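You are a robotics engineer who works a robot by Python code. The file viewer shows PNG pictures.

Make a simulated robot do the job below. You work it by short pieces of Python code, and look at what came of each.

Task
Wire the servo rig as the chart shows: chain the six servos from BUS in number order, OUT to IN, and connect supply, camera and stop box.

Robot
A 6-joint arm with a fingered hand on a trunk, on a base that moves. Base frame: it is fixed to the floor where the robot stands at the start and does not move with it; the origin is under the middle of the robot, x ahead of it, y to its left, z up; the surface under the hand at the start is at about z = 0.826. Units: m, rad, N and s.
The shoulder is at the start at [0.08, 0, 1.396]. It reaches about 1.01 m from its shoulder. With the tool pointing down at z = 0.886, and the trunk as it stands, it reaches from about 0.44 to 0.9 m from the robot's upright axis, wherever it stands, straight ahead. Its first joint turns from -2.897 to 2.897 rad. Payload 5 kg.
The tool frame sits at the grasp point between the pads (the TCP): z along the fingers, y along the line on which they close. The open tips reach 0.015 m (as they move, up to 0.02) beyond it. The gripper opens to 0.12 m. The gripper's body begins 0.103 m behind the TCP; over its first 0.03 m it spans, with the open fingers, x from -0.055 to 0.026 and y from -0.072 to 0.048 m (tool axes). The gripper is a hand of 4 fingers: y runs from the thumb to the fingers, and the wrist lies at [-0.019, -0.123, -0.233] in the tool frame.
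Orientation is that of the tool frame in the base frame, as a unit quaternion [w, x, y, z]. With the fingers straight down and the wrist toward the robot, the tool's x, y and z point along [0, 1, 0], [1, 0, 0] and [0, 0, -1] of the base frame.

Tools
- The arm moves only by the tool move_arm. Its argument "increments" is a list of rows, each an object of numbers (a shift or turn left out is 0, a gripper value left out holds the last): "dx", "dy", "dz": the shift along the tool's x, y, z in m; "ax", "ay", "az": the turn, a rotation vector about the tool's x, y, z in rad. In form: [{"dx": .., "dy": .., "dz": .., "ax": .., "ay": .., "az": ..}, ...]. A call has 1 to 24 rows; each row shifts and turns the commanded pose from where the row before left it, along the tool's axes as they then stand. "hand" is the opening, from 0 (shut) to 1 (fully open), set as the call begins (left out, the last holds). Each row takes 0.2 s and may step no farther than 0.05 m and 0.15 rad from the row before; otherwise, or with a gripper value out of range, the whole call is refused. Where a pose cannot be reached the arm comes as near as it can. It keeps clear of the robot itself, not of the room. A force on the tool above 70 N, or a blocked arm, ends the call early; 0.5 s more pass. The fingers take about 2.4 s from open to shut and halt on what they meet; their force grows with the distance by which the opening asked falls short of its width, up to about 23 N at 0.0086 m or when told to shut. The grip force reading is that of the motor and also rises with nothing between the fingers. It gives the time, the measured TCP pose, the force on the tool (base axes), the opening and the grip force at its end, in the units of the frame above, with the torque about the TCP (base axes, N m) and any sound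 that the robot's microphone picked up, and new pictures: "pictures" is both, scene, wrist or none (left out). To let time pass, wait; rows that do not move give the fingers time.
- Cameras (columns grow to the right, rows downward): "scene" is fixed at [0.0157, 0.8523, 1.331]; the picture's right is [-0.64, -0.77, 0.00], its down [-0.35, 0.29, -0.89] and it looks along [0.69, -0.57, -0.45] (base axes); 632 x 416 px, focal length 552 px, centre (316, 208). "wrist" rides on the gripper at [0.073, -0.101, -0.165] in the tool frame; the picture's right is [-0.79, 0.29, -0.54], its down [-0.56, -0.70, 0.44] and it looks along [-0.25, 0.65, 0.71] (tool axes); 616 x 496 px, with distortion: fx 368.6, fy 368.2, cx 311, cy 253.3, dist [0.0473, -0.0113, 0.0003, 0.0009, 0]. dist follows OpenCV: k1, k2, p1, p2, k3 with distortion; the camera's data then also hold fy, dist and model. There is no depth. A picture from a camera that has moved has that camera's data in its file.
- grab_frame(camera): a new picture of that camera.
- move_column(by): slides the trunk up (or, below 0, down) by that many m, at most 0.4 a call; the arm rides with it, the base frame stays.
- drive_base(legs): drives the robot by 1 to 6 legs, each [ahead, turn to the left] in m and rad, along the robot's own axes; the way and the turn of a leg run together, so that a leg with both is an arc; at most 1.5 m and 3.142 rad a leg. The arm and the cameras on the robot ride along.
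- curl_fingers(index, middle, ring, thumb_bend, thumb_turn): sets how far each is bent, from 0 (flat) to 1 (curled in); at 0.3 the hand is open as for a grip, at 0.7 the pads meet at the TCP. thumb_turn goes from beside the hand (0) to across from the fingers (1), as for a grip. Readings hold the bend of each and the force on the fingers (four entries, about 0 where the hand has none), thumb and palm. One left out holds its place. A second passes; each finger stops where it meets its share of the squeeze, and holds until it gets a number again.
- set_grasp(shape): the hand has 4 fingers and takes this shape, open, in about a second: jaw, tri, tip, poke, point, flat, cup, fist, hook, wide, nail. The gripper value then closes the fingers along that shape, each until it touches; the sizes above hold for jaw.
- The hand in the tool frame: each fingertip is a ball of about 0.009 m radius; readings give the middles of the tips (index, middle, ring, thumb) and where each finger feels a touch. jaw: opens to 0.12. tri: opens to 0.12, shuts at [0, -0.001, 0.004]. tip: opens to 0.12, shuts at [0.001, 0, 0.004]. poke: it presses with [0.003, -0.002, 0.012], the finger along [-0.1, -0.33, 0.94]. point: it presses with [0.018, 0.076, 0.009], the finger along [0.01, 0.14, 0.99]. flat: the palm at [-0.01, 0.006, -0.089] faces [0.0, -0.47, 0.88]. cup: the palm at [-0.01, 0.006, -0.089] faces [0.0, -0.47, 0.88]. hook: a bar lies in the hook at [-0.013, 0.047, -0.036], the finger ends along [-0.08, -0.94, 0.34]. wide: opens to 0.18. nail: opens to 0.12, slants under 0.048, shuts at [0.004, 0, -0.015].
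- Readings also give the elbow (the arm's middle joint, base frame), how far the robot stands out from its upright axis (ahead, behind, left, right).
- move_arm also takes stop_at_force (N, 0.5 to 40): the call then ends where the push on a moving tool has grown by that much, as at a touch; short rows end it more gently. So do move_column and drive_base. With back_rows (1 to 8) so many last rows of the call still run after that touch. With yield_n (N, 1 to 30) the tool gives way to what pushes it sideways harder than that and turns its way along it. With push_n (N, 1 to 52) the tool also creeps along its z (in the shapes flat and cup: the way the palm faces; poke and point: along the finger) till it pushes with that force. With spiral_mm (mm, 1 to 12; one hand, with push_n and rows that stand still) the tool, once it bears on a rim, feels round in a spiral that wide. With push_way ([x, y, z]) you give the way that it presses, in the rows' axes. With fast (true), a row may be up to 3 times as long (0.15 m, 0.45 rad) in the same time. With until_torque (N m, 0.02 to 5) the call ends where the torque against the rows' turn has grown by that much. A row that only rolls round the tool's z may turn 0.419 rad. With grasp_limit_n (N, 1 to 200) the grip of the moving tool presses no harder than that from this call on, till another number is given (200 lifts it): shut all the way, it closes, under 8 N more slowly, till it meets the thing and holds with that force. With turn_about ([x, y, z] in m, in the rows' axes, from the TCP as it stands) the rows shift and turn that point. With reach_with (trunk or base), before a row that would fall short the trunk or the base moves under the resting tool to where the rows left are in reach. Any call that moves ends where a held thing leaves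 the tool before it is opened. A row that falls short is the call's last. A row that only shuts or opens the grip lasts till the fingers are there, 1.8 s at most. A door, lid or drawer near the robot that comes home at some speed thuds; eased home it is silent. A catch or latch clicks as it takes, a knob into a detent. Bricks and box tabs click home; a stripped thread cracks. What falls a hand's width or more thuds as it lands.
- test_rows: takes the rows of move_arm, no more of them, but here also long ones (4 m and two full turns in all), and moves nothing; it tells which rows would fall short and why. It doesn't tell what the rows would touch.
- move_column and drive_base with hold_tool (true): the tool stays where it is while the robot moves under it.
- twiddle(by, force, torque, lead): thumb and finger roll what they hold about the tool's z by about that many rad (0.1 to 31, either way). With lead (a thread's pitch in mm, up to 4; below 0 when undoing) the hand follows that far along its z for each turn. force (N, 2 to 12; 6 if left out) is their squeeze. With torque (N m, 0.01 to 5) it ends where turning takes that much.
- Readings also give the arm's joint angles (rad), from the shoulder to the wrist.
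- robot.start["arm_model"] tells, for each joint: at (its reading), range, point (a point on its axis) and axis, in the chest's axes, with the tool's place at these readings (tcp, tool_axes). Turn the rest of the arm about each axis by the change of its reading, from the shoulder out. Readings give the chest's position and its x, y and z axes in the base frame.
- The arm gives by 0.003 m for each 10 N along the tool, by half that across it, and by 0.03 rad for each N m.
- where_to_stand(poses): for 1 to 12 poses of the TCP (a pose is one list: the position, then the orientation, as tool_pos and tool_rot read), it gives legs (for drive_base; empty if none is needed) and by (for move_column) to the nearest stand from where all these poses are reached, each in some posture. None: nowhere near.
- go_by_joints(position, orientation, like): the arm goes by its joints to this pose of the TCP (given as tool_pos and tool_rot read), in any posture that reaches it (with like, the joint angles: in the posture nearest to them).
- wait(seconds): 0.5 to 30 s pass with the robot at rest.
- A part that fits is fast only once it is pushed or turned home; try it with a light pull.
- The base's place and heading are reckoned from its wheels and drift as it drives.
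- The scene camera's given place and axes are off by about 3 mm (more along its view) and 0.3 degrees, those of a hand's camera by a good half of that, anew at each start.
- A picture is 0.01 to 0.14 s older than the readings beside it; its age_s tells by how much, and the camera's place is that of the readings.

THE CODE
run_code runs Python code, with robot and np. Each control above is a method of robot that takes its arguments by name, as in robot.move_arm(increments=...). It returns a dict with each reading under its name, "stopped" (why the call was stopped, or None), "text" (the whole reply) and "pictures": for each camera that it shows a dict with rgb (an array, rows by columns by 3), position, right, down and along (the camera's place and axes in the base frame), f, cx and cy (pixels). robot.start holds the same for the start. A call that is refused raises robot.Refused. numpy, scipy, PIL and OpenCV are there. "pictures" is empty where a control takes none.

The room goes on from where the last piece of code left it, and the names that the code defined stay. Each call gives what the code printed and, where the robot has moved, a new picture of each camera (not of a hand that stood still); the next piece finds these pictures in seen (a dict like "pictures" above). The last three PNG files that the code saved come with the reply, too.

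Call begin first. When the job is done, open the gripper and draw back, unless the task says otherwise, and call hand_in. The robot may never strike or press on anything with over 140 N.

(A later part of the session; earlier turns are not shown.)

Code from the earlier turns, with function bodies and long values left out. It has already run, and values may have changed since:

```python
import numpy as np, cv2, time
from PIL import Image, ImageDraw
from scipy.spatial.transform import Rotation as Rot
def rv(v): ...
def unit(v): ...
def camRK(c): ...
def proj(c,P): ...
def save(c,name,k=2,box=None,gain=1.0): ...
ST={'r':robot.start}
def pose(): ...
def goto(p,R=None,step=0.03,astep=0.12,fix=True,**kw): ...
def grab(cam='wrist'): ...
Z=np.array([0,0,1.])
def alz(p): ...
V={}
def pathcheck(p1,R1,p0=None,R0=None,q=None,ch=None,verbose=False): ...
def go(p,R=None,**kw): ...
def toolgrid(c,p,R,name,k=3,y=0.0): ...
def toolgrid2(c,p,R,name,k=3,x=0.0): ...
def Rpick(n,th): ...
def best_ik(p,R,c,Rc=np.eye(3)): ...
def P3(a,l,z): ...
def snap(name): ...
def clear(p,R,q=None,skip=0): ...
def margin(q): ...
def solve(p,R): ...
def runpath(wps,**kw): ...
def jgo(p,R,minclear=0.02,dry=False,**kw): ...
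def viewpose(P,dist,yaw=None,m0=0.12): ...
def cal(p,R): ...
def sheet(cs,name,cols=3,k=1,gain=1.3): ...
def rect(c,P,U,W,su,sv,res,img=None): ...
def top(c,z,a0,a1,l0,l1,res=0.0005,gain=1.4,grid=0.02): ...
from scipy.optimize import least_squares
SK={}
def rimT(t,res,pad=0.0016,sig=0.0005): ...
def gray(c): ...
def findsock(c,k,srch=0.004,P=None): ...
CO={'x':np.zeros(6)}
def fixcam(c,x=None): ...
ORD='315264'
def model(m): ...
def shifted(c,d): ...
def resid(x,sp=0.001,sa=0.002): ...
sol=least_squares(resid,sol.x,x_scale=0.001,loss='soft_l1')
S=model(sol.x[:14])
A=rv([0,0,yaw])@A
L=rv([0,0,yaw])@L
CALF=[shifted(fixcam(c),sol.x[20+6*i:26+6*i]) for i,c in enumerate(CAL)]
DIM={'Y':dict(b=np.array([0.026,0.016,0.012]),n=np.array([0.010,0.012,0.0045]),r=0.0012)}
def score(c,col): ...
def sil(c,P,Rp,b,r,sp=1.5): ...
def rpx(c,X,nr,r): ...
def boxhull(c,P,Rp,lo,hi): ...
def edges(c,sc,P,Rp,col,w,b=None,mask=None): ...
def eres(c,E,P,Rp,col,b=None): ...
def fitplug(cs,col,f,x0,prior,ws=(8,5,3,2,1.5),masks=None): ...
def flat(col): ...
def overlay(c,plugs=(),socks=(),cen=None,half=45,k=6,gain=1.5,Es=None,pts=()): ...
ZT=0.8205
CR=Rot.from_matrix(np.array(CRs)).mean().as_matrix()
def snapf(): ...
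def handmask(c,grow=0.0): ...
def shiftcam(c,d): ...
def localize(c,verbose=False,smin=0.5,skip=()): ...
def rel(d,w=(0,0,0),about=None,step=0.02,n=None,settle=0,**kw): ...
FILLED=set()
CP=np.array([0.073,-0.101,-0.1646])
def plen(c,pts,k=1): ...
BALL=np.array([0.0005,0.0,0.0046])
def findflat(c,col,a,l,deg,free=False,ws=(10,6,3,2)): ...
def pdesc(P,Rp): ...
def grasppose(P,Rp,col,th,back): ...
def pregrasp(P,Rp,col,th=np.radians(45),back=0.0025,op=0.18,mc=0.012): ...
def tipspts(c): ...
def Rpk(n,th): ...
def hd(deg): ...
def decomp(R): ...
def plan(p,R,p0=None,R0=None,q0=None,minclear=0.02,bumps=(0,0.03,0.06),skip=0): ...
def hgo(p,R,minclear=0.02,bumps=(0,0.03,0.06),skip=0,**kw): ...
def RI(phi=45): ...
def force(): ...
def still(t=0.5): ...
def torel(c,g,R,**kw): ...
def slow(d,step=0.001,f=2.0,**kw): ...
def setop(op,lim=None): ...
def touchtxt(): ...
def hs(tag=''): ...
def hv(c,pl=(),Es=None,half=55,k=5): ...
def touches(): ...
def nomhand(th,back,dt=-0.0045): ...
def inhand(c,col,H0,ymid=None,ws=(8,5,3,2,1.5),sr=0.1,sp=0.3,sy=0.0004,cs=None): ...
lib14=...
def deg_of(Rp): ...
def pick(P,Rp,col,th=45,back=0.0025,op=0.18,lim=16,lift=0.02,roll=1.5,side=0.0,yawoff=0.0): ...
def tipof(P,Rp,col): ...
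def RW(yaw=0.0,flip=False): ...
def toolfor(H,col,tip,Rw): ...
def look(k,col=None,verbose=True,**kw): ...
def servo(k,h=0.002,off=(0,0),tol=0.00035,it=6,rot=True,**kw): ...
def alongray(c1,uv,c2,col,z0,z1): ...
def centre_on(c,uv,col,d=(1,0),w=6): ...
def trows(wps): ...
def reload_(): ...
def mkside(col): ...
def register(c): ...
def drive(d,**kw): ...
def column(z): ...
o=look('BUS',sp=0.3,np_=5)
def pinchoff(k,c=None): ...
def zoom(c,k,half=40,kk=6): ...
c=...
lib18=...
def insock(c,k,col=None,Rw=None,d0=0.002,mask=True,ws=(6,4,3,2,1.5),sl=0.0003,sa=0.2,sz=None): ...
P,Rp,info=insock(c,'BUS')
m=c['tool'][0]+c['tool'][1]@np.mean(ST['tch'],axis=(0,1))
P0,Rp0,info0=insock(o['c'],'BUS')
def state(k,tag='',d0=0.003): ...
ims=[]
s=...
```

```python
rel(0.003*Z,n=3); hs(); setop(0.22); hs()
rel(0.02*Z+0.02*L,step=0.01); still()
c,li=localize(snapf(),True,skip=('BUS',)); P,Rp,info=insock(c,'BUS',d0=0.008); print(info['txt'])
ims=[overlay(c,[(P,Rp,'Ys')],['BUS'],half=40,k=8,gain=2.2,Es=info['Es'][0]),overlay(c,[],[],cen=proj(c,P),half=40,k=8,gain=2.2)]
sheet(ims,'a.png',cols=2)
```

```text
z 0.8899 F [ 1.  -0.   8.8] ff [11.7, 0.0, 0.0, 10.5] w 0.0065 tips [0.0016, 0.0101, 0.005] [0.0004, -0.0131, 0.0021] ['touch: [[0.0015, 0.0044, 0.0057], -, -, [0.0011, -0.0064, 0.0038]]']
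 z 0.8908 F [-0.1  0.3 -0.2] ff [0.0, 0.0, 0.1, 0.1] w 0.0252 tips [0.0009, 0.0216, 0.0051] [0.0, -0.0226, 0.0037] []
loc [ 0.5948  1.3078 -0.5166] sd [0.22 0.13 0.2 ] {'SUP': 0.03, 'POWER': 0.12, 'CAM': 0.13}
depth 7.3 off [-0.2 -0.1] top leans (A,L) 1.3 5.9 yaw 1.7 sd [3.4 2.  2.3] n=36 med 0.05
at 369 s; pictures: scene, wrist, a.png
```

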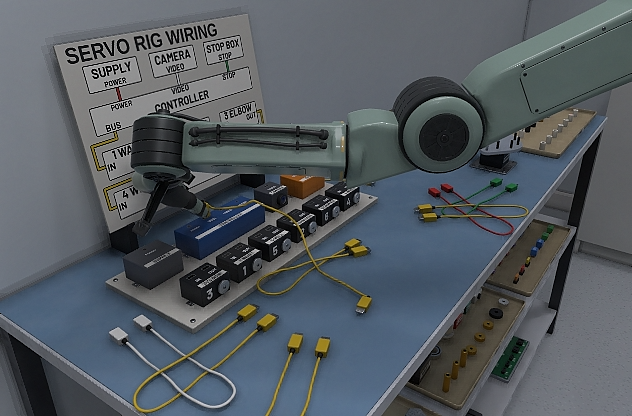

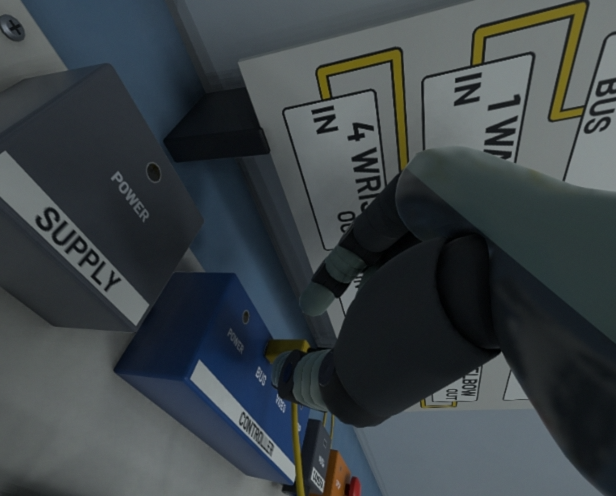

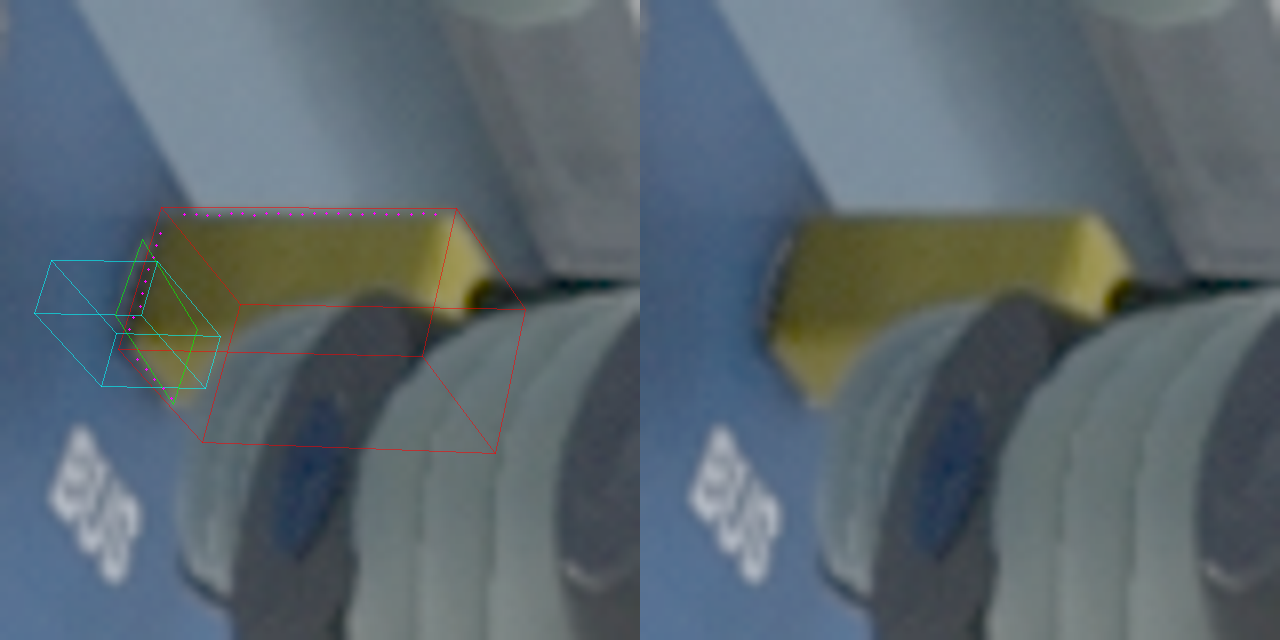

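```python
def regrip(k,R,hgt,off=(0,0),op=0.2,skipsock=True):
    B=SK[k][1]+P3(off[0],off[1],hgt); g=B-R@BALL
    for i in range(3):
        c,li=localize(snapf(),skip=(k,)); d=g-c['tool'][0]
        if i and np.linalg.norm(d)<0.0008: break
        torel(c,g,R,settle=2,step=0.008,stop_at_force=5)
    print('regrip off',(alz(d)*1000).round(1),li['n'])
R=pose()[1]
regrip('BUS',R,0.0195,(0,0.0005)); setop(0,8); hs(); pinch(4,True); s=state('BUS',d0=0.0073)
ims=[s['im']]; setop(0,20)
for i in range(8):
    F=s['F']; lat=np.r_[F[:2],0]*0.0001
    rel(-0.002*Z+lat,n=3,settle=1); s=state('BUS',d0=s['x'][0]); ims.append(s['im'])
    if s['F'][2]>17 or s['e'][2]<12: break
sheet(ims[:1]+ims[-2:],'a.png')
```

```text
regrip off [ 0.3  0.1 -0.9] 3
 z 0.8954 F [-0.6 -0.4  0.3] ff [9.0, 0.1, 0.0, 9.2] w 0.0048 tips [0.0021, 0.0121, 0.0055] [-0.0004, -0.0129, 0.0036] ['touch: [[0.0019, 0.0054, 0.0048], -, -, [-0.0003, -0.0062, 0.0045]]']
 pinch [-0.1  0.8 19. ] F [-0.4 -0.4  0.1] ff 9.1 depth 7.3 off [0.1 0. ] top leans (A,L) 1.3 5.5 yaw 5.0 sd [2.6 1.8 1.9] n=29 med 0.12
 pinch [ 0.1  1.3 19.1] F [ 0.7 -0.2  2.6] ff 20.0 depth 8.3 off [-0.2 -0.2] top leans (A,L) 6.3 -1.9 yaw -4.3 sd [3.4 2.3 3. ] n=25 med 0.26
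 pinch [ 0.6  1.  18.4] F [0.2 0.6 5. ] ff 19.9 depth 8.4 off [-0. -0.] top leans (A,L) 7.6 -1.7 yaw -0.6 sd [4.7 2.7 4.5] n=21 med 0.12
  >> heard: snap
 pinch [ 0.7  2.2 18.6] F [ 0.4 -0.   7.9] ff 19.6 depth 7.8 off [-0.1 -0.1] top leans (A,L) 8.8 -0.6 yaw -0.2 sd [4.2 2.4 4.1] n=22 med 0.10
 pinch [ 0.5  2.2 18.5] F [ 1.  -0.8  9.9] ff 19.9 depth 8.0 off [-0.1 -0.1] top leans (A,L) 7.3 -1.0 yaw -2.0 sd [4.3 2.3 4.1] n=20 med 0.09
 pinch [ 1.3  1.3 16.9] F [ 0.8 -0.8 12.6] ff 19.7 depth 8.7 off [0.1 0. ] top leans (A,L) 8.1 -1.0 yaw -0.4 sd [5.2 2.8 4.7] n=17 med 0.04
 pinch [ 1.8  0.6 15.7] F [ 0.  -0.2 13.9] ff 19.3 depth 8.9 off [0.1 0.1] top leans (A,L) 9.5 -2.4 yaw -0.6 sd [5.3 2.6 4.7] n=17 med 0.08
 pinch [ 1.3  0.7 15.2] F [ 0.3 -0.8 14.9] ff 19.5 depth 9.3 off [0.1 0. ] top leans (A,L) 9.1 -5.0 yaw 0.1 sd [5.8 2.5 4.7] n=16 med 0.09
 pinch [ 1.5  1.  13.7] F [-1.4 -0.3 17.1] ff 18.9 depth 8.8 off [0. 0.] top leans (A,L) 7.0 -0.3 yaw 1.2 sd [3.9 2.6 3.9] n=16 med 0.09
at 391 s; pictures: scene, wrist, a.png
```

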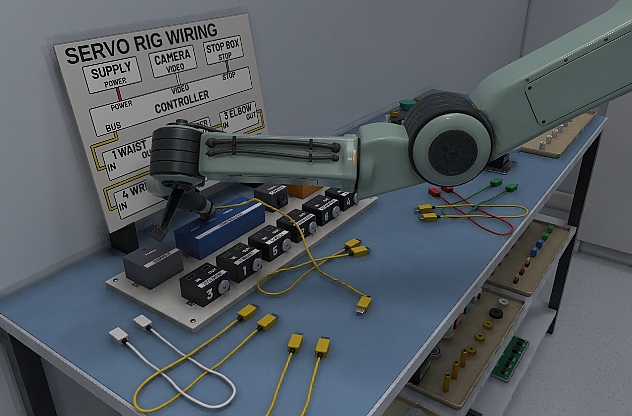

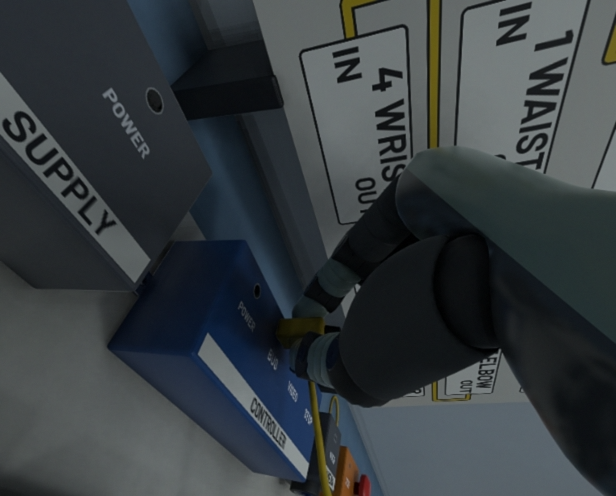

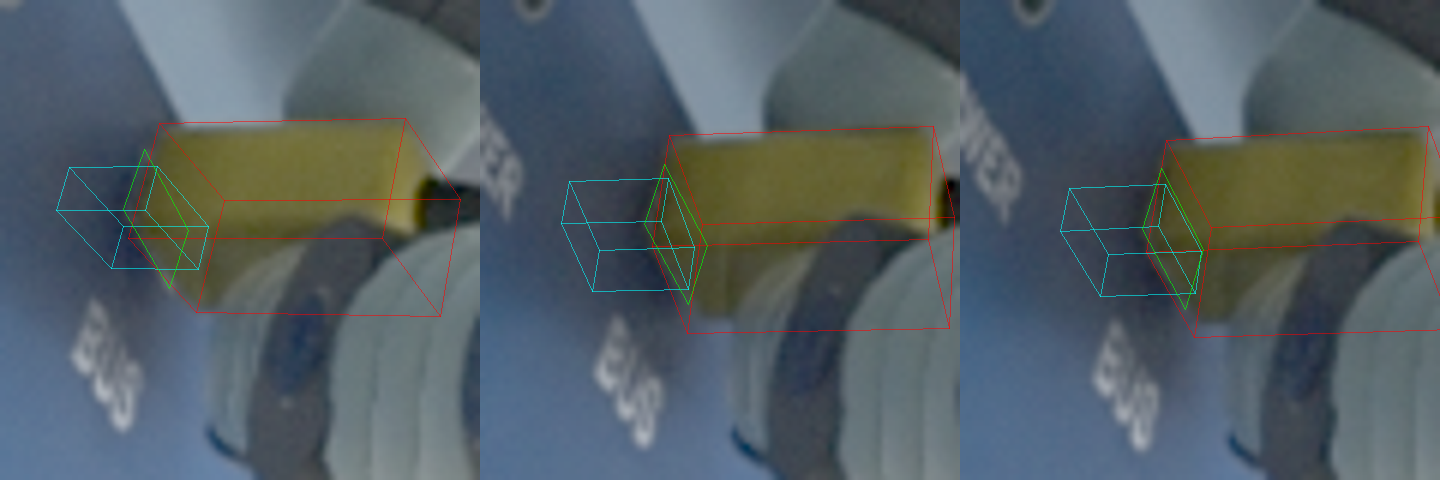

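```python
print(ST['r']['text'][-300:])
setop(0,8)
for i in range(8):
    F=still()
    if F[2]<1: break
    rel(Z*min(0.004,F[2]*0.0005),n=2)
s=state('BUS',d0=0.009)
for i in range(3):
    rel(0.001*Z,n=2,settle=1); s=state('BUS',d0=0.009)
    if s['F'][2]<-2.0: break
setop(0.22); hs()
rel(0.025*Z+0.005*L,step=0.01); rel(0.03*L+0.01*Z-0.01*A); still()
c,li=localize(snapf(),True,skip=('BUS',)); P,Rp,info=insock(c,'BUS',d0=0.009); print(info['txt'])
ims=[overlay(c,[(P,Rp,'Ys')],['BUS'],half=40,k=8,gain=2.2,Es=info['Es'][0]),overlay(c,[],[],cen=proj(c,P),half=40,k=8,gain=2.2)]
sheet(ims,'a.png',cols=2)
```

```text
bout the tool's z of: [0.175, -1.222]
trunk travel left (down, up): [-0.591, 0.249]
robot x, y, heading: [0.1069, 0.0297, 0.265]
stands out: [0.829, 0.296, 0.447, 0.338]
chest position: [0.1052, 0.0281, 1.3123]
chest axes: [[0.9663, 0.2574, 0.0021], [-0.2574, 0.9663, 0.0005], [-0.0019, -0.001, 1.0]]
 pinch [ 1.3  0.2 13.2] F [-2.2  1.1 -0.1] ff 9.5 depth 8.4 off [-0.2 -0.1] top leans (A,L) 2.5 2.0 yaw 2.0 sd [5.2 2.6 3.8] n=16 med 0.15
 pinch [ 1.2  0.1 13.4] F [-1.6  0.2  0.3] ff 9.7 depth 8.8 off [-0.1 -0.1] top leans (A,L) 3.1 -3.0 yaw 2.4 sd [3.3 2.3 3.4] n=17 med 0.08
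 pinch [ 1.4 -0.6 14.5] F [-2.   0.3 -0.1] ff 9.1 depth 8.9 off [-0.1 -0.1] top leans (A,L) 4.3 -2.5 yaw 5.1 sd [3.6 2.6 3.3] n=17 med 0.13
 pinch [ 1.  -0.6 15.3] F [-2.3  0.4  0.6] ff 9.1 depth 8.9 off [-0.2 -0.1] top leans (A,L) 4.5 -6.6 yaw 5.4 sd [4.1 3.  3.6] n=15 med 0.07
 z 0.8916 F [ 0.1 -0.3 -0.2] ff [0.1, 0.1, 0.0, 0.0] w 0.0284 tips [0.001, 0.0216, 0.005] [-0.0002, -0.0246, 0.0032] []
loc [-0.3048 -0.0112 -0.2768] sd [0.25 0.14 0.23] {'SUP': 0.08, 'POWER': 0.14, 'CAM': 0.25}
depth 8.8 off [0. 0.] top leans (A,L) 2.9 -0.2 yaw 3.2 sd [1.7 1.  0.9] n=52 med 0.05
at 406 s; pictures: scene, wrist, a.png
```

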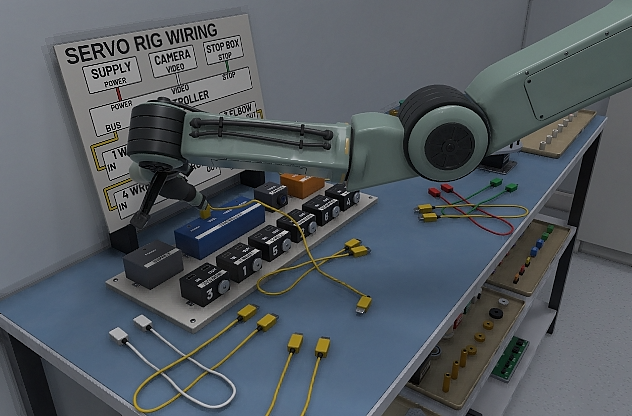

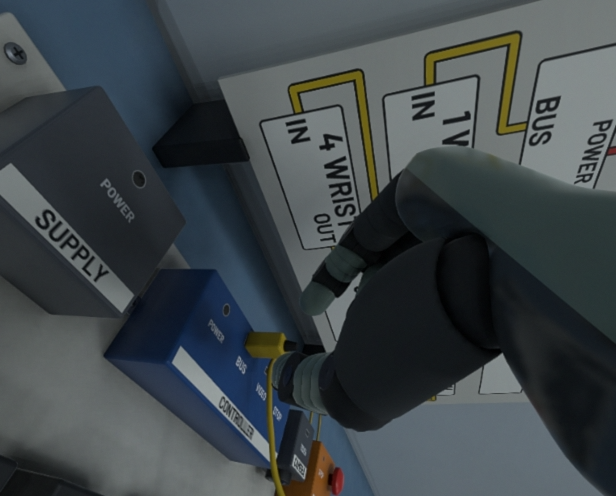

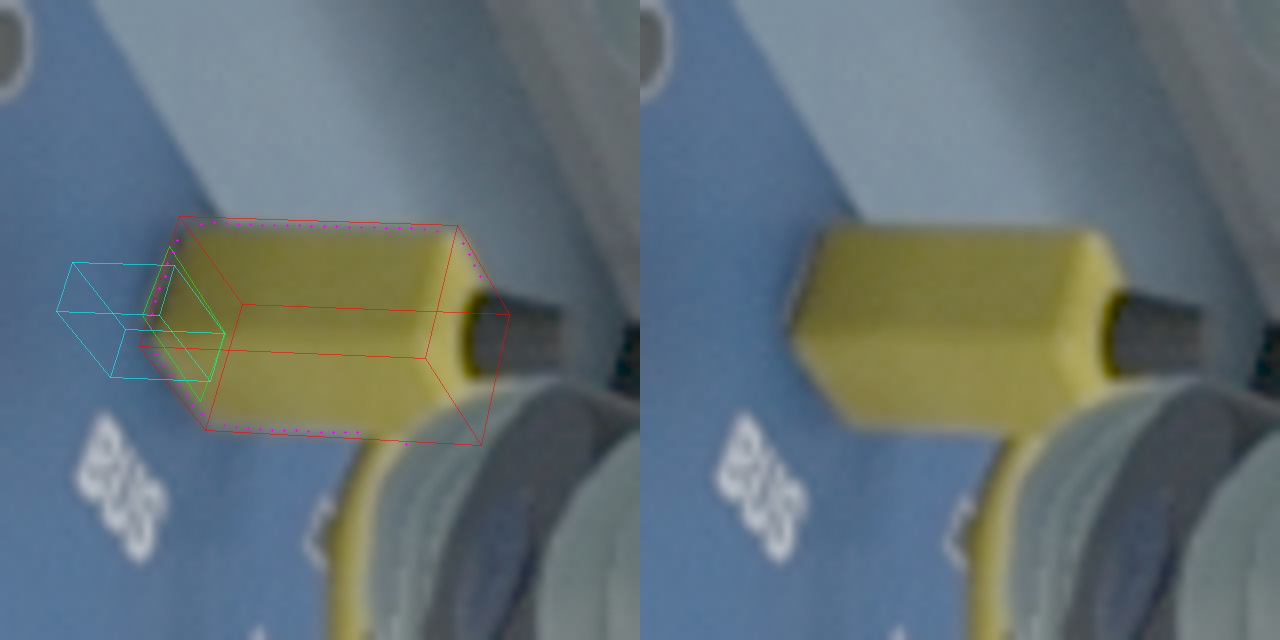

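```python
FILLED.add('BUS')
rel(0.04*Z-0.02*A)
hgo(P3(0.74,0.25,0.98),Rpk(hd(110),-0.2)); column(1.45)
p,R=viewpose(P3(0.62,0.14,0.83),0.33); hgo(p,R); still(); c=snapf(); register(c); V['mid']=c
top(c,ZT+0.006,0.45,0.82,-0.02,0.40,res=0.0004).save('a.png')
```

```text
chest z 1.4488 [-0.496, 0.33, 0.0, 1.758, -0.257, -1.463, 0.04]
loc [0.4275 1.3057 0.6931] sd [0.14 0.18 0.24] {'3IN': 0.12, '3OUT': 0.12, '1IN': 0.04, '1OUT': 0.13, '5IN': 0.21, '5OUT': 0.1, '2IN': 0.13, '2OUT': 0.13, '6IN': 0.03, '6OUT': 0.04, '4IN': 0.15, '4OUT': 0.15}
at 415 s; pictures: scene, wrist, a.png
```

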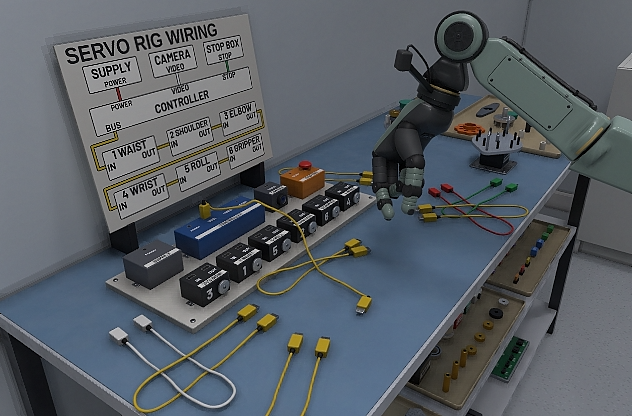

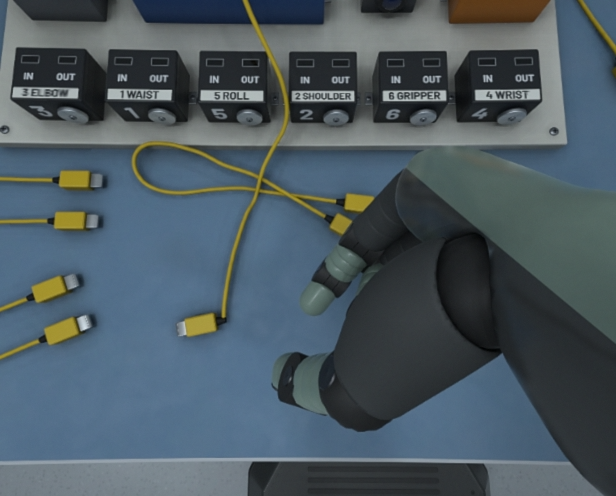

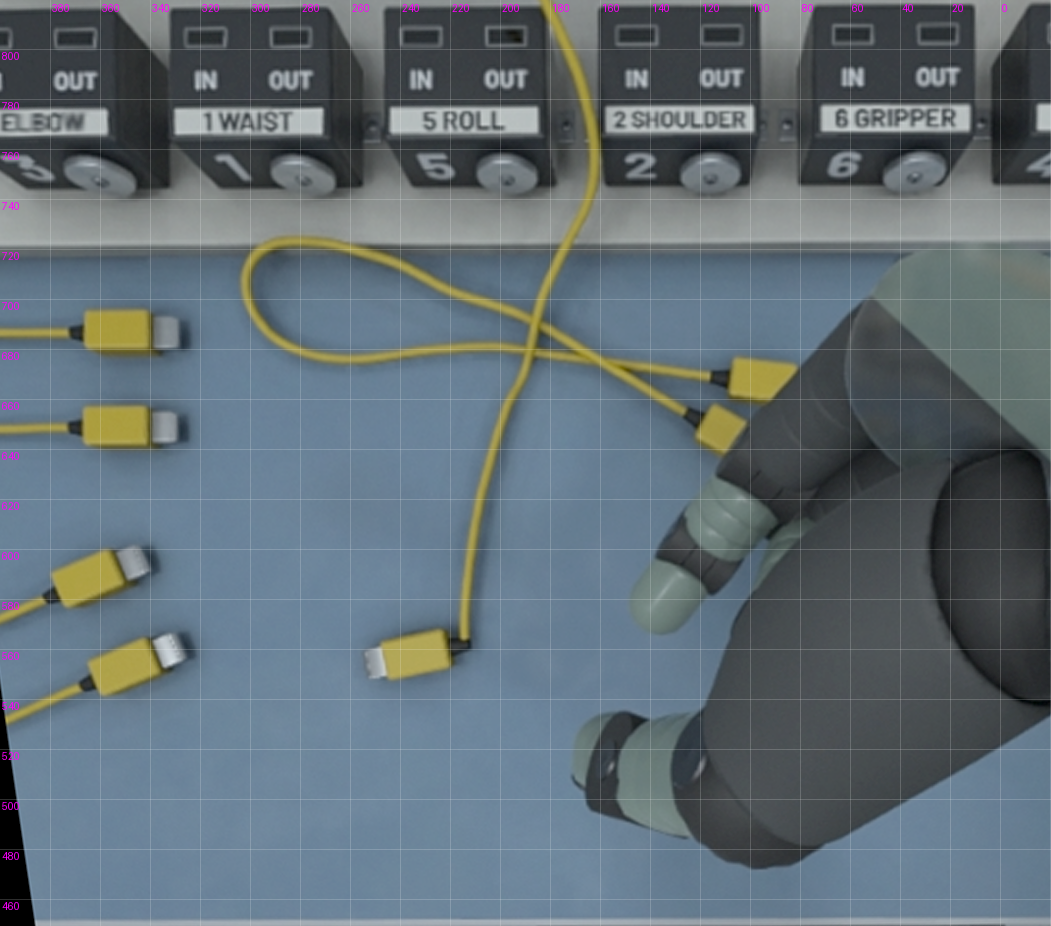

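```python
lib14=lib14.replace("back=0.0025,op=0.18,lim=16","back=0.004,op=0.18,lim=7").replace("setop(0,7); still(1.0); rel(0.004*Z,step=0.002); setop(0,lim); still(1.0)","setop(0,lim); still(1.5); rel(0.004*Z,step=0.002)")
lib14=lib14.replace("c=snapf(); H,info=inhand(c,col,nomhand(th,back+0.001,-0.0055)); print","ym=pinch(6,True); c=snapf(); H,info=inhand(c,col,nomhand(th,back+0.001,DIM[col]['b'][2]/2-0.0115),ymid=ym,sy=0.00015,sp=0.06); print")
reload_()
lib18+=r'''
def carry(k,h=0.012,via=None,yaw=0.0,phi=None):
    ST['Rw']=RW(np.radians(yaw)); col=ST['col']
    p,R=toolfor(ST['H'],col,SK[k][1]+h*Z,ST['Rw'])
    p0,R0=pose()
    if p0[2]<0.89: go(p0+Z*(0.895-p0[2]),step=0.015)
    if via is None: via=p-0.075*A; via[2]=0.945
    hgo(via,R,step=0.02,astep=0.1,skip=0)
    hgo(p+0.025*Z,R,step=0.015); still(); register(snapf())
    p,R=toolfor(ST['H'],col,SK[k][1]+h*Z,ST['Rw']); goto(p,R,step=0.01); still()
def avgH(Hs): return np.mean([h[0] for h in Hs],0),Rot.from_matrix(np.array([h[1] for h in Hs])).mean().as_matrix()
def track(c,col,H):
    """only a shift across the line of sight is free"""
    p,R=c['tool']; v=unit(p+R@H[0]-c['position']); u=unit(np.cross(v,Z)); w=np.cross(v,u)
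    def f(x): return p+R@H[0]+x[0]*u+x[1]*w,R@H[1]
    x,info=fitplug([c],col,f,[0,0],lambda x:x/0.001,ws=(3,2,1.5),masks=[handmask(c,0.0012)])
    return (*f(x),x,info)
def peek(k,verbose=True):
    F=still(); col=ST['col']; c,li=localize(snapf(),skip=(k,)); P,Rp,x,info=track(c,col,ST['H']); e=alz(tipof(P,Rp,col)-SK[k][1]); r=ST['r']
    if touches()[0] is None: raise RuntimeError('nothing held')
    if verbose: print('  tip',(e*1000).round(1),'F',alz(F).round(1),'ff',r['finger forces'][0],'shift',(x*1000).round(1),'n',info['n'],'med %.2f'%info['med'],'socks',li['n'])
    return dict(c=c,e=e,F=F,P=P,Rp=Rp,im=overlay(c,[(P,Rp,col)],[k],cen=(280,333),half=40,k=6,gain=2.2))
def hover(k,h=0.003,n=3):
    o=look(k,sp=0.1,np_=3); Hs=[o['H']]; ST['H']=o['H']
    for i in range(n):
        if o['info']['n']<15: raise RuntimeError('poor in-hand fit')
        d=(SK[k][1]+(h+0.002*(n-1-i))*Z)-tipof(o['P'],o['Rp'],ST['col'])
        if np.linalg.norm(d[:2])>0.012: raise RuntimeError('far off')
        w=-o['w'] if i==0 else np.zeros(3)
        rel(d,w,about=pose()[0]+(tipof(o['P'],o['Rp'],ST['col'])-o['c']['tool'][0]),step=0.004,settle=2)
        o=look(k,sp=0.06); Hs.append(o['H'])
    ST['H']=avgH(Hs); return o
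'''
exec(lib18); open('lib18.py','w').write(lib18)
P,Rp,info=findflat(V['mid'],'Y',0.558,0.234,100); print(pdesc(P,Rp),info['n'],info['med'],info['inl'])
drive(-0.10)
ims=pick(P,Rp,'Y'); carry('1IN'); o=hover('1IN'); sheet(ims+[o['im']],'a.png')
```

```text
A 0.5585 L 0.2327 z 0.8264 deg 101.7 49 0.17144982165301614 0.92
base [0.0097, -0.0005, 0.262]
pre A 0.5575 L 0.2335 z 0.8261 deg 101.3 66 0.15 1.0
STOPPED: stopped in row 9: the force on the tool changed by as much as was asked; th
press z 0.8350 F [0.9 0.  3. ] ff [3.6, 0.1, 0.0, 0.3] w 0.0197 tips [0.0011, 0.0192, 0.0047] [-0.0003, -0.0207, 0.0043] ['touch: [[-0.0061, 0.0215, 0.0149], -, -, -]']
held z 0.8561 F [ 0.2 -0.4  0.1] ff [4.0, 0.1, 0.0, 3.9] w 0.0121 tips [0.0013, 0.0152, 0.0045] [0.0004, -0.0166, 0.0034] ['touch: [[0.0012, 0.0081, 0.0047], -, -, [-0.0002, -0.0078, 0.0038]]']
in hand: centre [-1.   0.1 10. ] pitch 44.8 w [-0.061 -0.998 -0.033] pinch at(n,w,t) [-2.7  0.   5.1] n=32 med 0.07 inl 1.00
loc [ 1.7388 -1.4001  0.4453] sd [0.18 0.12 0.14] {'3IN': 0.21, '3OUT': 0.16, '1IN': 0.06, '1OUT': 0.17, '5IN': 0.08, 'POWER': 0.47}
1IN tip-socket (A,L,Z) [ 1.28 -0.6   8.88] tilt [1.3 2.2 0. ] | socks 4 sd [0.21 0.15 0.14] | in hand: centre [-1.1  0.1 11.3] pitch 42.6 w [-0.043 -0.999 -0.024] pinch at(n,w,t) [-3.3 -0.   6.3] n=26 med 0.05 inl 1.00
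1IN tip-socket (A,L,Z) [-1.08 -0.3   7.93] tilt [-0.5  0.2 -0.2] | socks 4 sd [0.23 0.17 0.15] | in hand: centre [-1.1  0.  11.1] pitch 42.5 w [-0.043 -0.999 -0.03 ] pinch at(n,w,t) [-3.3 -0.   6.1] n=25 med 0.09 inl 1.00
1IN tip-socket (A,L,Z) [-0.   -0.    4.83] tilt [-0.8 -0.2 -0.2] | socks 3 sd [0.43 0.54 0.29] | in hand: centre [-1.   0.1 11.1] pitch 42.9 w [-0.046 -0.998 -0.033] pinch at(n,w,t) [-3.3 -0.   6.1] n=25 med 0.07 inl 1.00
1IN tip-socket (A,L,Z) [0.1  0.15 3.73] tilt [-0.8 -0.2  0.2] | socks 2 sd [0.51 0.75 0.34] | in hand: centre [-1.   0.1 11. ] pitch 42.8 w [-0.051 -0.998 -0.028] pinch at(n,w,t) [-3.3 -0.   6.1] n=25 med 0.08 inl 1.00
at 449 s; pictures: scene, wrist, a.png
```

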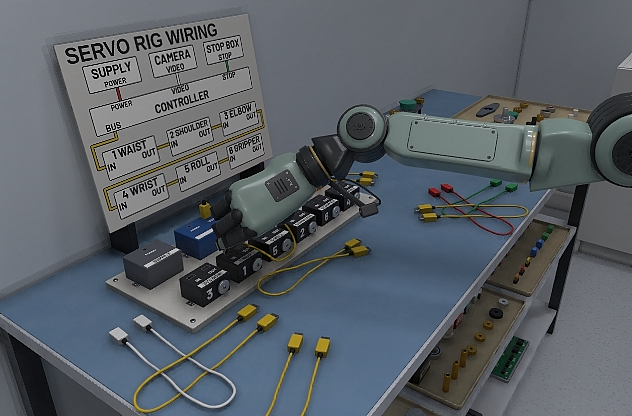

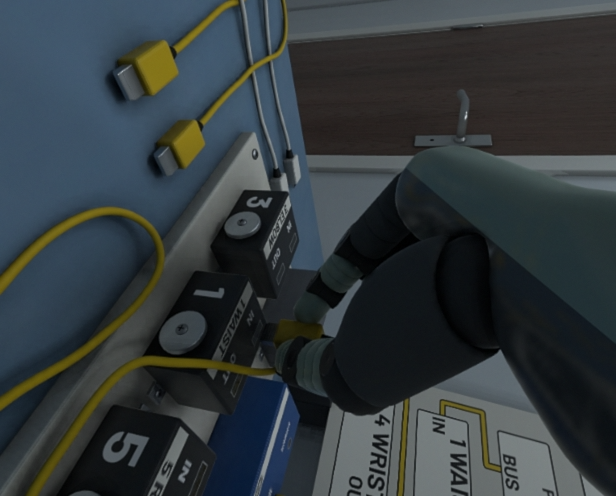

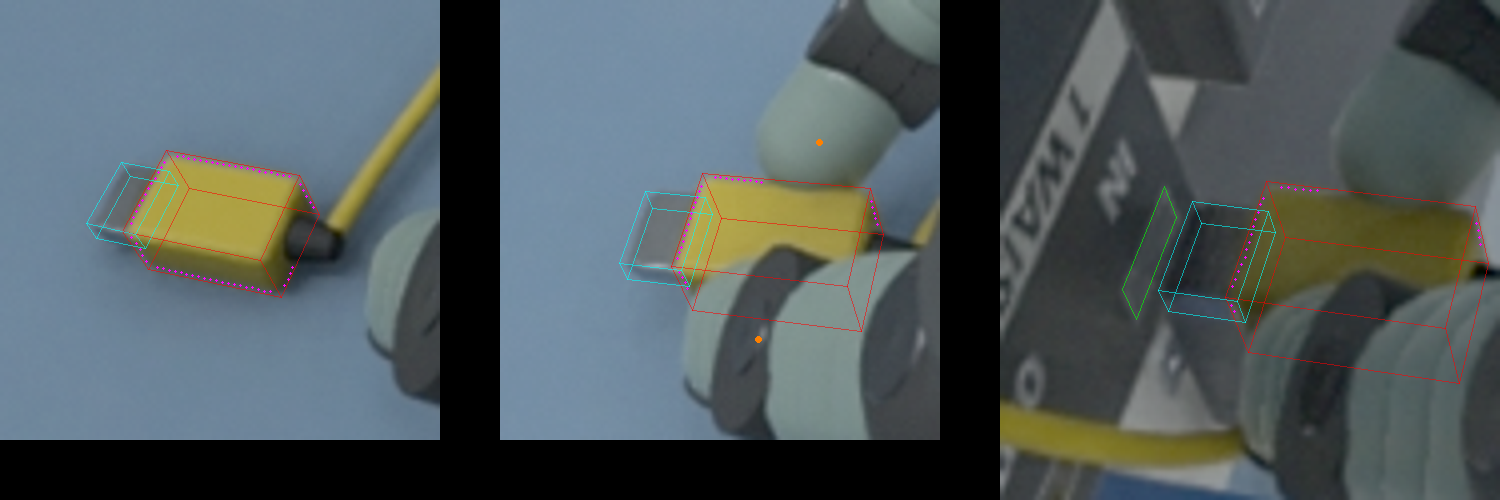

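```python
S00=model(sol.x[:14])   # socket places in the frame of the calibration views
A0,L0=A.copy(),L.copy()
O0=S00['3IN']
def best_view(P,nrm,cs,rad=0.016):
    b=None
    for c in cs:
        uv=proj(c,P); v=c['position']-P; d=np.linalg.norm(v)
        if not(25<uv[0]<590 and 25<uv[1]<470) or v@-c['along']<0: continue
        c['tips']=np.array([[0.002,0.0172,0.0049],[0,0,0],[0,0,0],[0,-0.018,0.0046]]); m=handmask(c,0.002)
        k=int(rad*368/d); x,y=int(uv[0]),int(uv[1])
        if m[max(0,y-k):y+k,max(0,x-k):x+k].any(): continue
        s=(v@nrm/d)/d
        if b is None or s>b[0]: b=(s,c)
    return b
for c in CALF:
    raw=c['raw']; Rt=camRK(raw)[0].T@CR; c['tool']=(raw['position']-Rt@CP,Rt)
# front plane of the servos
P=S00['5IN']-0.035*A-0.0*L-0.02*Z
for da in np.arange(-0.038,-0.031,0.0005):
    P=S00['5IN']+da*A-0.002*L-0.02*Z
    a=[rect(c,P,-L,-Z,0.009,0.011,0.0002,gray(c)) for c in (CALF[6],CALF[5])]
    P=S00['1IN']+da*A-0.002*L-0.02*Z
    b=[rect(c,P,-L,-Z,0.009,0.011,0.0002,gray(c)) for c in (CALF[7],CALF[6])]
    print(round(da,4),round(np.corrcoef(a[0].ravel(),a[1].ravel())[0,1],3),round(np.corrcoef(b[0].ravel(),b[1].ravel())[0,1],3),end=' | ')
i1=Image.fromarray(rect(CALF[7],S00['1IN']-0.035*A-0.015*L-0.018*Z,-L,-Z,0.035,0.022,0.0001))
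i2=Image.fromarray(rect(CALF[1],S00['5IN']-0.015*A-0.015*L,-L,-A,0.035,0.03,0.0001))
sheet([i1,i2],'a.png',cols=2)
```

```text
-0.038 0.551 0.227 | -0.0375 0.605 0.243 | -0.037 0.687 0.321 | -0.0365 0.791 0.474 | -0.036 0.884 0.682 | -0.0355 0.932 0.871 | -0.035 0.914 0.962 | -0.0345 0.841 0.936 | -0.034 0.737 0.8 | -0.0335 0.623 0.584 | -0.033 0.515 0.345 | -0.0325 0.431 0.125 | -0.032 0.392 -0.05 | -0.0315 0.387 -0.175 |
at 449 s; pictures: a.png
```

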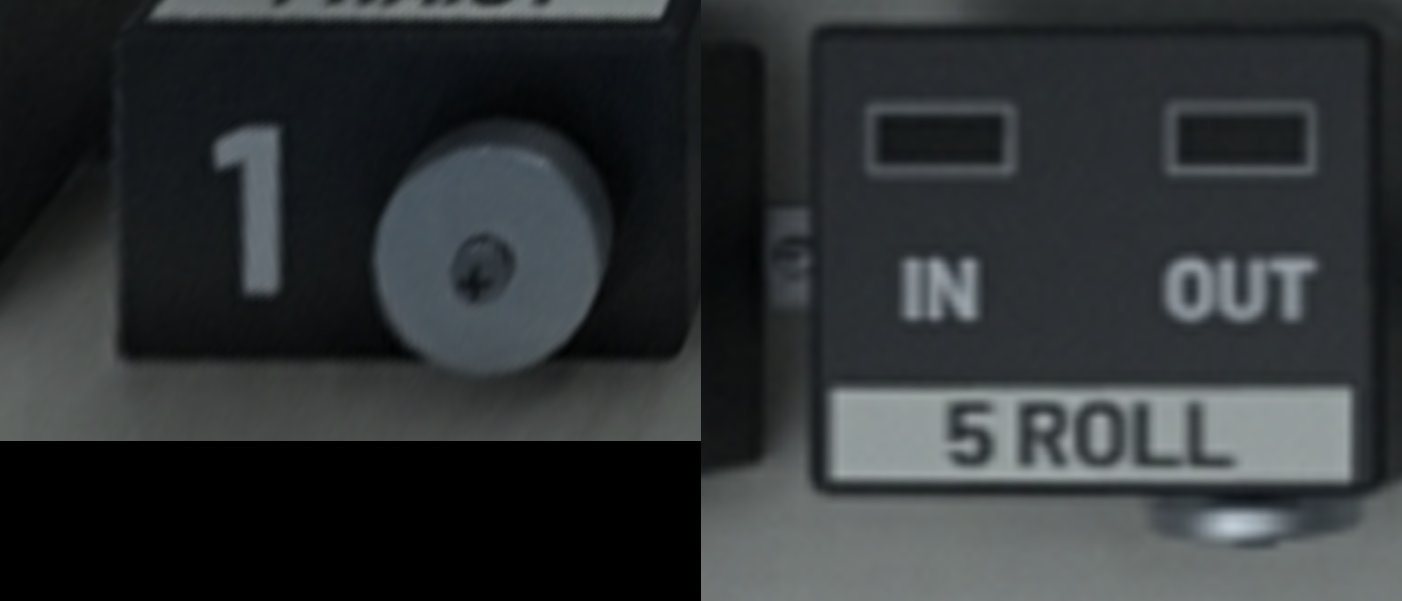

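```python
LM={}
RES=0.0002
def addlm(name,P,kind,su,sv):
    U,W,N=(-L,-A,Z) if kind=='top' else (-L,-Z,-A)
    b=best_view(P,N,CALF,rad=su+0.002)
    if b is None: print('none',name); return
    T=rect(b[1],P,U,W,su,sv,RES,gray(b[1])).astype(np.float32)
    LM[name]=dict(o=alz(P-O0),kind=kind,T=T,su=su,sv=sv)
for s in ORD:
    I=S00[s+'IN']
    addlm(s+'i',I-0.015*A,'top',0.007,0.005); addlm(s+'o',I-0.015*A-0.03*L,'top',0.010,0.005)
    addlm(s+'l',I-0.028*A-0.003*L,'top',0.0135,0.006); addlm(s+'r',I-0.028*A-0.027*L,'top',0.0135,0.006)
    addlm(s+'d',I-0.0351*A-0.005*L-0.017*Z,'front',0.0075,0.011)
for k in ['SUP','POWER','BUS','VIDEO','STOP','CAM','SBOX']: addlm(k+'t',S00[k]-0.0155*A,'top',0.012,0.005)
addlm('SUPl',S00['SUP']-0.042*A,'top',0.02,0.006); addlm('CAMl',S00['CAM']-0.0295*A,'top',0.02,0.006); addlm('SBl',S00['SBOX']-0.042*A-0.02*L,'top',0.022,0.006)
addlm('C1',S00['BUS']-0.042*A-0.003*L,'top',0.018,0.0065); addlm('C2',S00['VIDEO']-0.042*A+0.003*L,'top',0.018,0.0065)
lib19=r'''
def lmpos(k): return SK['3IN'][1]+P3(*LM[k]['o'])
def findlm(c,k,srch,g):
    m=LM[k]; P=lmpos(k); U,W,N=(-L,-A,Z) if m['kind']=='top' else (-L,-Z,-A)
    uv=proj(c,P); v=c['position']-P; d=np.linalg.norm(v)
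    if not(15<uv[0]<600 and 15<uv[1]<480) or -v@c['along']<0.03 or v@N/d<0.17 or (v@N/d)/d<0.9: return None
    n=int(round(srch/RES)); a=rect(c,P,U,W,m['su']+n*RES,m['sv']+n*RES,RES,g)
    r=cv2.matchTemplate(a,m['T'],cv2.TM_CCOEFF_NORMED); _,s,_,(x,y)=cv2.minMaxLoc(r)
    if not(0<x<r.shape[1]-1 and 0<y<r.shape[0]-1): return None
    sub=lambda a,b,c_:0.5*(a-c_)/(a-2*b+c_-1e-9)
    fx=x+sub(r[y,x-1],r[y,x],r[y,x+1])-(r.shape[1]-1)/2; fy=y+sub(r[y-1,x],r[y,x],r[y+1,x])-(r.shape[0]-1)/2
    Q=P+U*fx*RES+W*fy*RES; return s,P,proj(c,Q)
def localize(c,verbose=False,smin=0.55,skip=(),syaw=0.0015,sp=0.0012,srch0=0.006):
    m=handmask(c); d=np.zeros(6); g=gray(c)
    for srch in (srch0,0.0016):
        cc=shiftcam(c,d); obs=[]
        for k in SK:
            if k in skip or k in FILLED: continue
            f=findsock(cc,k,srch)
            if f and f[0]>smin and not m[int(f[2][1]),int(f[2][0])]: obs.append((k,SK[k][1],f[2],f[0]))
        for k in LM:
            f=findlm(cc,k,srch,g)
            if f and f[0]>0.7 and not m[int(f[2][1]),int(f[2][0])]: obs.append((k,f[1],f[2],f[0]**3))
        if not obs: return c,dict(n=0,sd=np.ones(6)*0.001,d=np.zeros(6))
        X=np.array([o[1] for o in obs]); UV=np.array([o[2] for o in obs]); Wt=np.array([o[3] for o in obs])[:,None]
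        def rr(d,sc=2):
            r=((proj(shiftcam(c,d),X)-UV)/0.2*Wt).ravel()
            return np.r_[np.sign(r)*sc*np.sqrt(np.log1p((r/sc)**2)),d[:3]/sp,d[3:5]/0.0012,d[5]/syaw]
        if srch>0.003: d=least_squares(rr,d,x_scale=0.001,args=(10,)).x
        s=least_squares(rr,d,x_scale=0.001); d=s.x
    cc=shiftcam(c,d); er=np.linalg.norm(proj(cc,X)-UV,axis=1)
    sd=np.sqrt(np.diag(np.linalg.inv(s.jac.T@s.jac)))
    if verbose: print('loc',(alz(d[:3])*1000).round(1),'rot',(d[3:]*1000).round(1),'sd',np.round(sd[:3]*1000,2),'n',len(obs),'med err %.2f max %.2f'%(np.median(er),er.max()))
    return cc,dict(n=len(obs),d=d,err=dict(zip([o[0] for o in obs],er.round(2))),sd=sd)
def register(c):
    global A,L
    cc,li=localize(c,True,syaw=0.02,sp=0.005,srch0=0.009)
    if li['n']>=5:
        d=li['d']; t=c['tool'][0]; Rz=rv([0,0,-d[5]]) if li['sd'][5]<0.002 else np.eye(3)
        for k in SK: SK[k][1]=t+Rz@(SK[k][1]-t-np.r_[d[:2],0])
        A=Rz@A; L=Rz@L
    return li
'''
exec(lib19); open('lib19.py','w').write(lib19)
def reload_():
    keep=dict(ST=dict(ST),SK=dict(SK),DIM=dict(DIM),CO=dict(CO))
    for i in range(2,40):
        nme='lib%d'%i
        if nme in globals(): exec(globals()[nme],globals()); open(nme+'.py','w').write(globals()[nme])
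    for k,v in keep.items(): globals()[k].clear(); globals()[k].update(v)
c=snapf(); t0=time.time(); li=register(c); print(li['err'],li['sd'],time.time()-t0)
cc,li=localize(c,True)
s=peek('1IN')
```

```text
loc [ 1.2 -2.6 -0.4] rot [ 0.9  0.3 -6.3] sd [0.13 0.1  0.1 ] n 13 med err 0.13 max 0.27
{'3i': np.float64(0.04), '3o': np.float64(0.05), '3l': np.float64(0.19), '3r': np.float64(0.09), '3d': np.float64(0.18), '1i': np.float64(0.15), '1o': np.float64(0.13), '1l': np.float64(0.17), '1r': np.float64(0.16), '1d': np.float64(0.04), '5i': np.float64(0.05), '5l': np.float64(0.09), '5d': np.float64(0.27)} [0.0001 0.0001 0.0001 0.0009 0.0012 0.0016] 0.2842888832092285
loc [-0.  -0.  -0.4] rot [ 0.9  0.3 -0. ] sd [0.12 0.09 0.09] n 13 med err 0.13 max 0.27
  tip [ 2.2 -3.4  3.5] F [0.1 0.1 0.1] ff 4.2 shift [-0.1 -0. ] n 25 med 0.09 socks 13
at 449 s; pictures: scene, wrist
```

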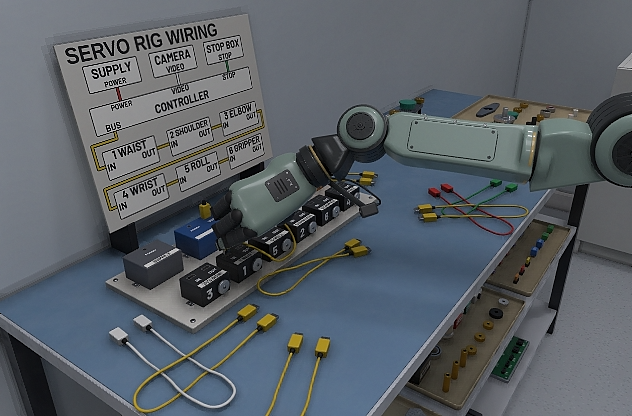

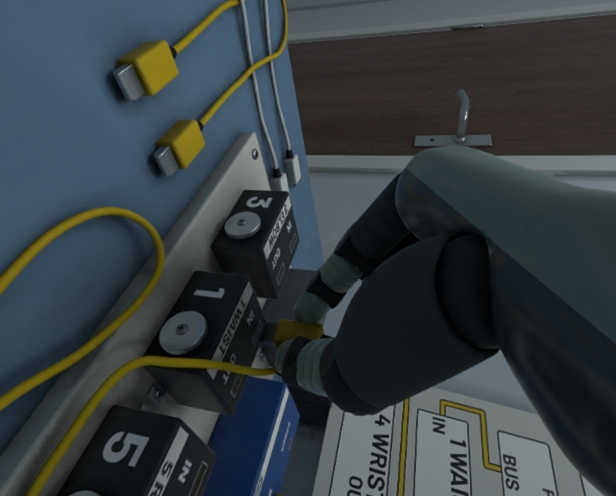

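```python
ims=[s['im']]
for i in range(4):
    e=s['e']
    if np.hypot(e[0],e[1])<0.0004: break
    rel(P3(-e[0],-e[1],0.0025-e[2]),settle=2,step=0.003); s=peek('1IN')
ims.append(s['im']); ims.append(overlay(s['c'],[],[],cen=(280,333),half=40,k=6,gain=2.5)); sheet(ims,'a.png')
```

```text
tip [1.2 0.2 2.1] F [0.4 0.2 0.1] ff 4.2 shift [-0.1 -0.1] n 25 med 0.11 socks 12
  tip [-0.9  0.5  1.9] F [ 0.2 -0.1  0. ] ff 4.2 shift [-0.  -0.1] n 25 med 0.06 socks 12
  tip [ 0.  -0.8  3.2] F [-0.  -0.  -0.2] ff 4.3 shift [ 0.  -0.1] n 25 med 0.10 socks 13
  tip [ 0.1 -0.6  2.1] F [ 0.   0.2 -0.1] ff 4.2 shift [ 0.  -0.1] n 25 med 0.04 socks 13
at 454 s; pictures: scene, wrist, a.png
```

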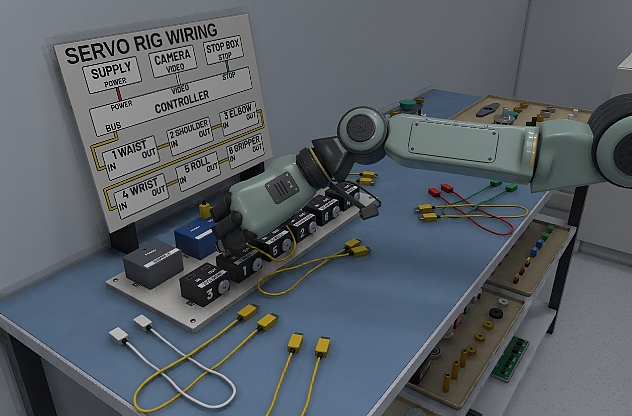

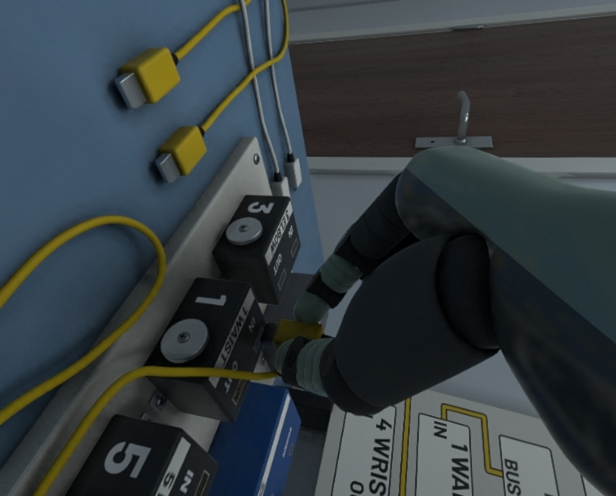

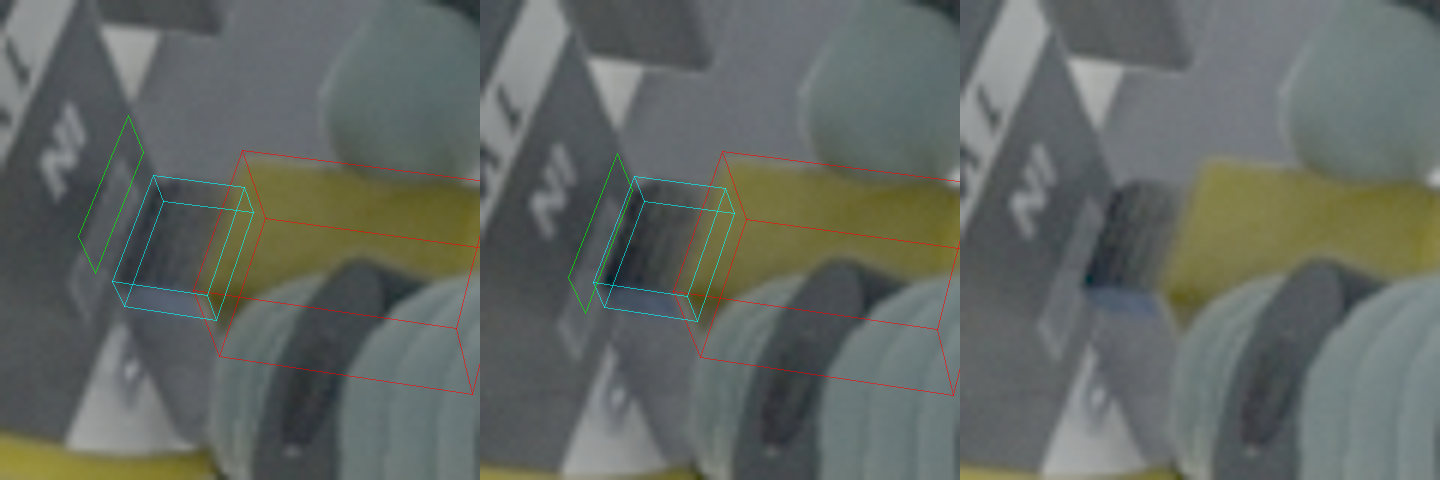

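```python
print(alz(S['3IN']),alz(S00['3IN']))
Ak,Lk=A.copy(),L.copy(); A,L=A0.copy(),L0.copy(); S00=S; O0=S['3IN']; LM={}
for s_ in ORD:
    I=S00[s_+'IN']
    addlm(s_+'i',I-0.015*A,'top',0.007,0.005); addlm(s_+'o',I-0.015*A-0.03*L,'top',0.010,0.005)
    addlm(s_+'l',I-0.028*A-0.003*L,'top',0.0135,0.006); addlm(s_+'r',I-0.028*A-0.027*L,'top',0.0135,0.006)
    addlm(s_+'d',I-0.0351*A-0.001*L-0.017*Z,'front',0.0075,0.011)
for k in ['SUP','POWER','BUS','VIDEO','STOP','CAM','SBOX']: addlm(k+'t',S00[k]-0.0155*A,'top',0.012,0.005)
addlm('SUPl',S00['SUP']-0.042*A,'top',0.02,0.006); addlm('CAMl',S00['CAM']-0.0295*A,'top',0.02,0.006); addlm('SBl',S00['SBOX']-0.042*A-0.02*L,'top',0.022,0.006)
addlm('C1',S00['BUS']-0.042*A-0.003*L,'top',0.018,0.0065); addlm('C2',S00['VIDEO']-0.042*A+0.003*L,'top',0.018,0.0065)
A,L=Ak,Lk
c=snapf(); li=register(c); print(li['err']); li=register(c)
s=peek('1IN')
sheet([Image.fromarray(np.clip(LM[k]['T']*1.6,0,255).astype(np.uint8)).convert('RGB') for k in LM],'b.png',cols=9); s['im'].save('a.png')
```

```text
[0.7808 0.3652 0.8662] [0.779  0.3692 0.8662]
loc [-2.2  3.4  0.6] rot [-0.5 -0.3 -4.5] sd [0.36 0.41 0.24] n 10 med err 0.16 max 0.60
{'3i': np.float64(0.1), '3o': np.float64(0.11), '3l': np.float64(0.06), '3r': np.float64(0.08), '3d': np.float64(0.58), '1i': np.float64(0.31), '1o': np.float64(0.53), '1l': np.float64(0.1), '1r': np.float64(0.21), '1d': np.float64(0.6)}
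loc [0.  0.  0.6] rot [-0.5 -0.3 -4.5] sd [0.36 0.41 0.24] n 10 med err 0.16 max 0.60
  tip [-2.5  2.9  2.3] F [ 0.  -0.4  0.1] ff 4.2 shift [ 0.1 -0.1] n 24 med 0.07 socks 11
at 455 s; pictures: scene, wrist, b.png, a.png
```

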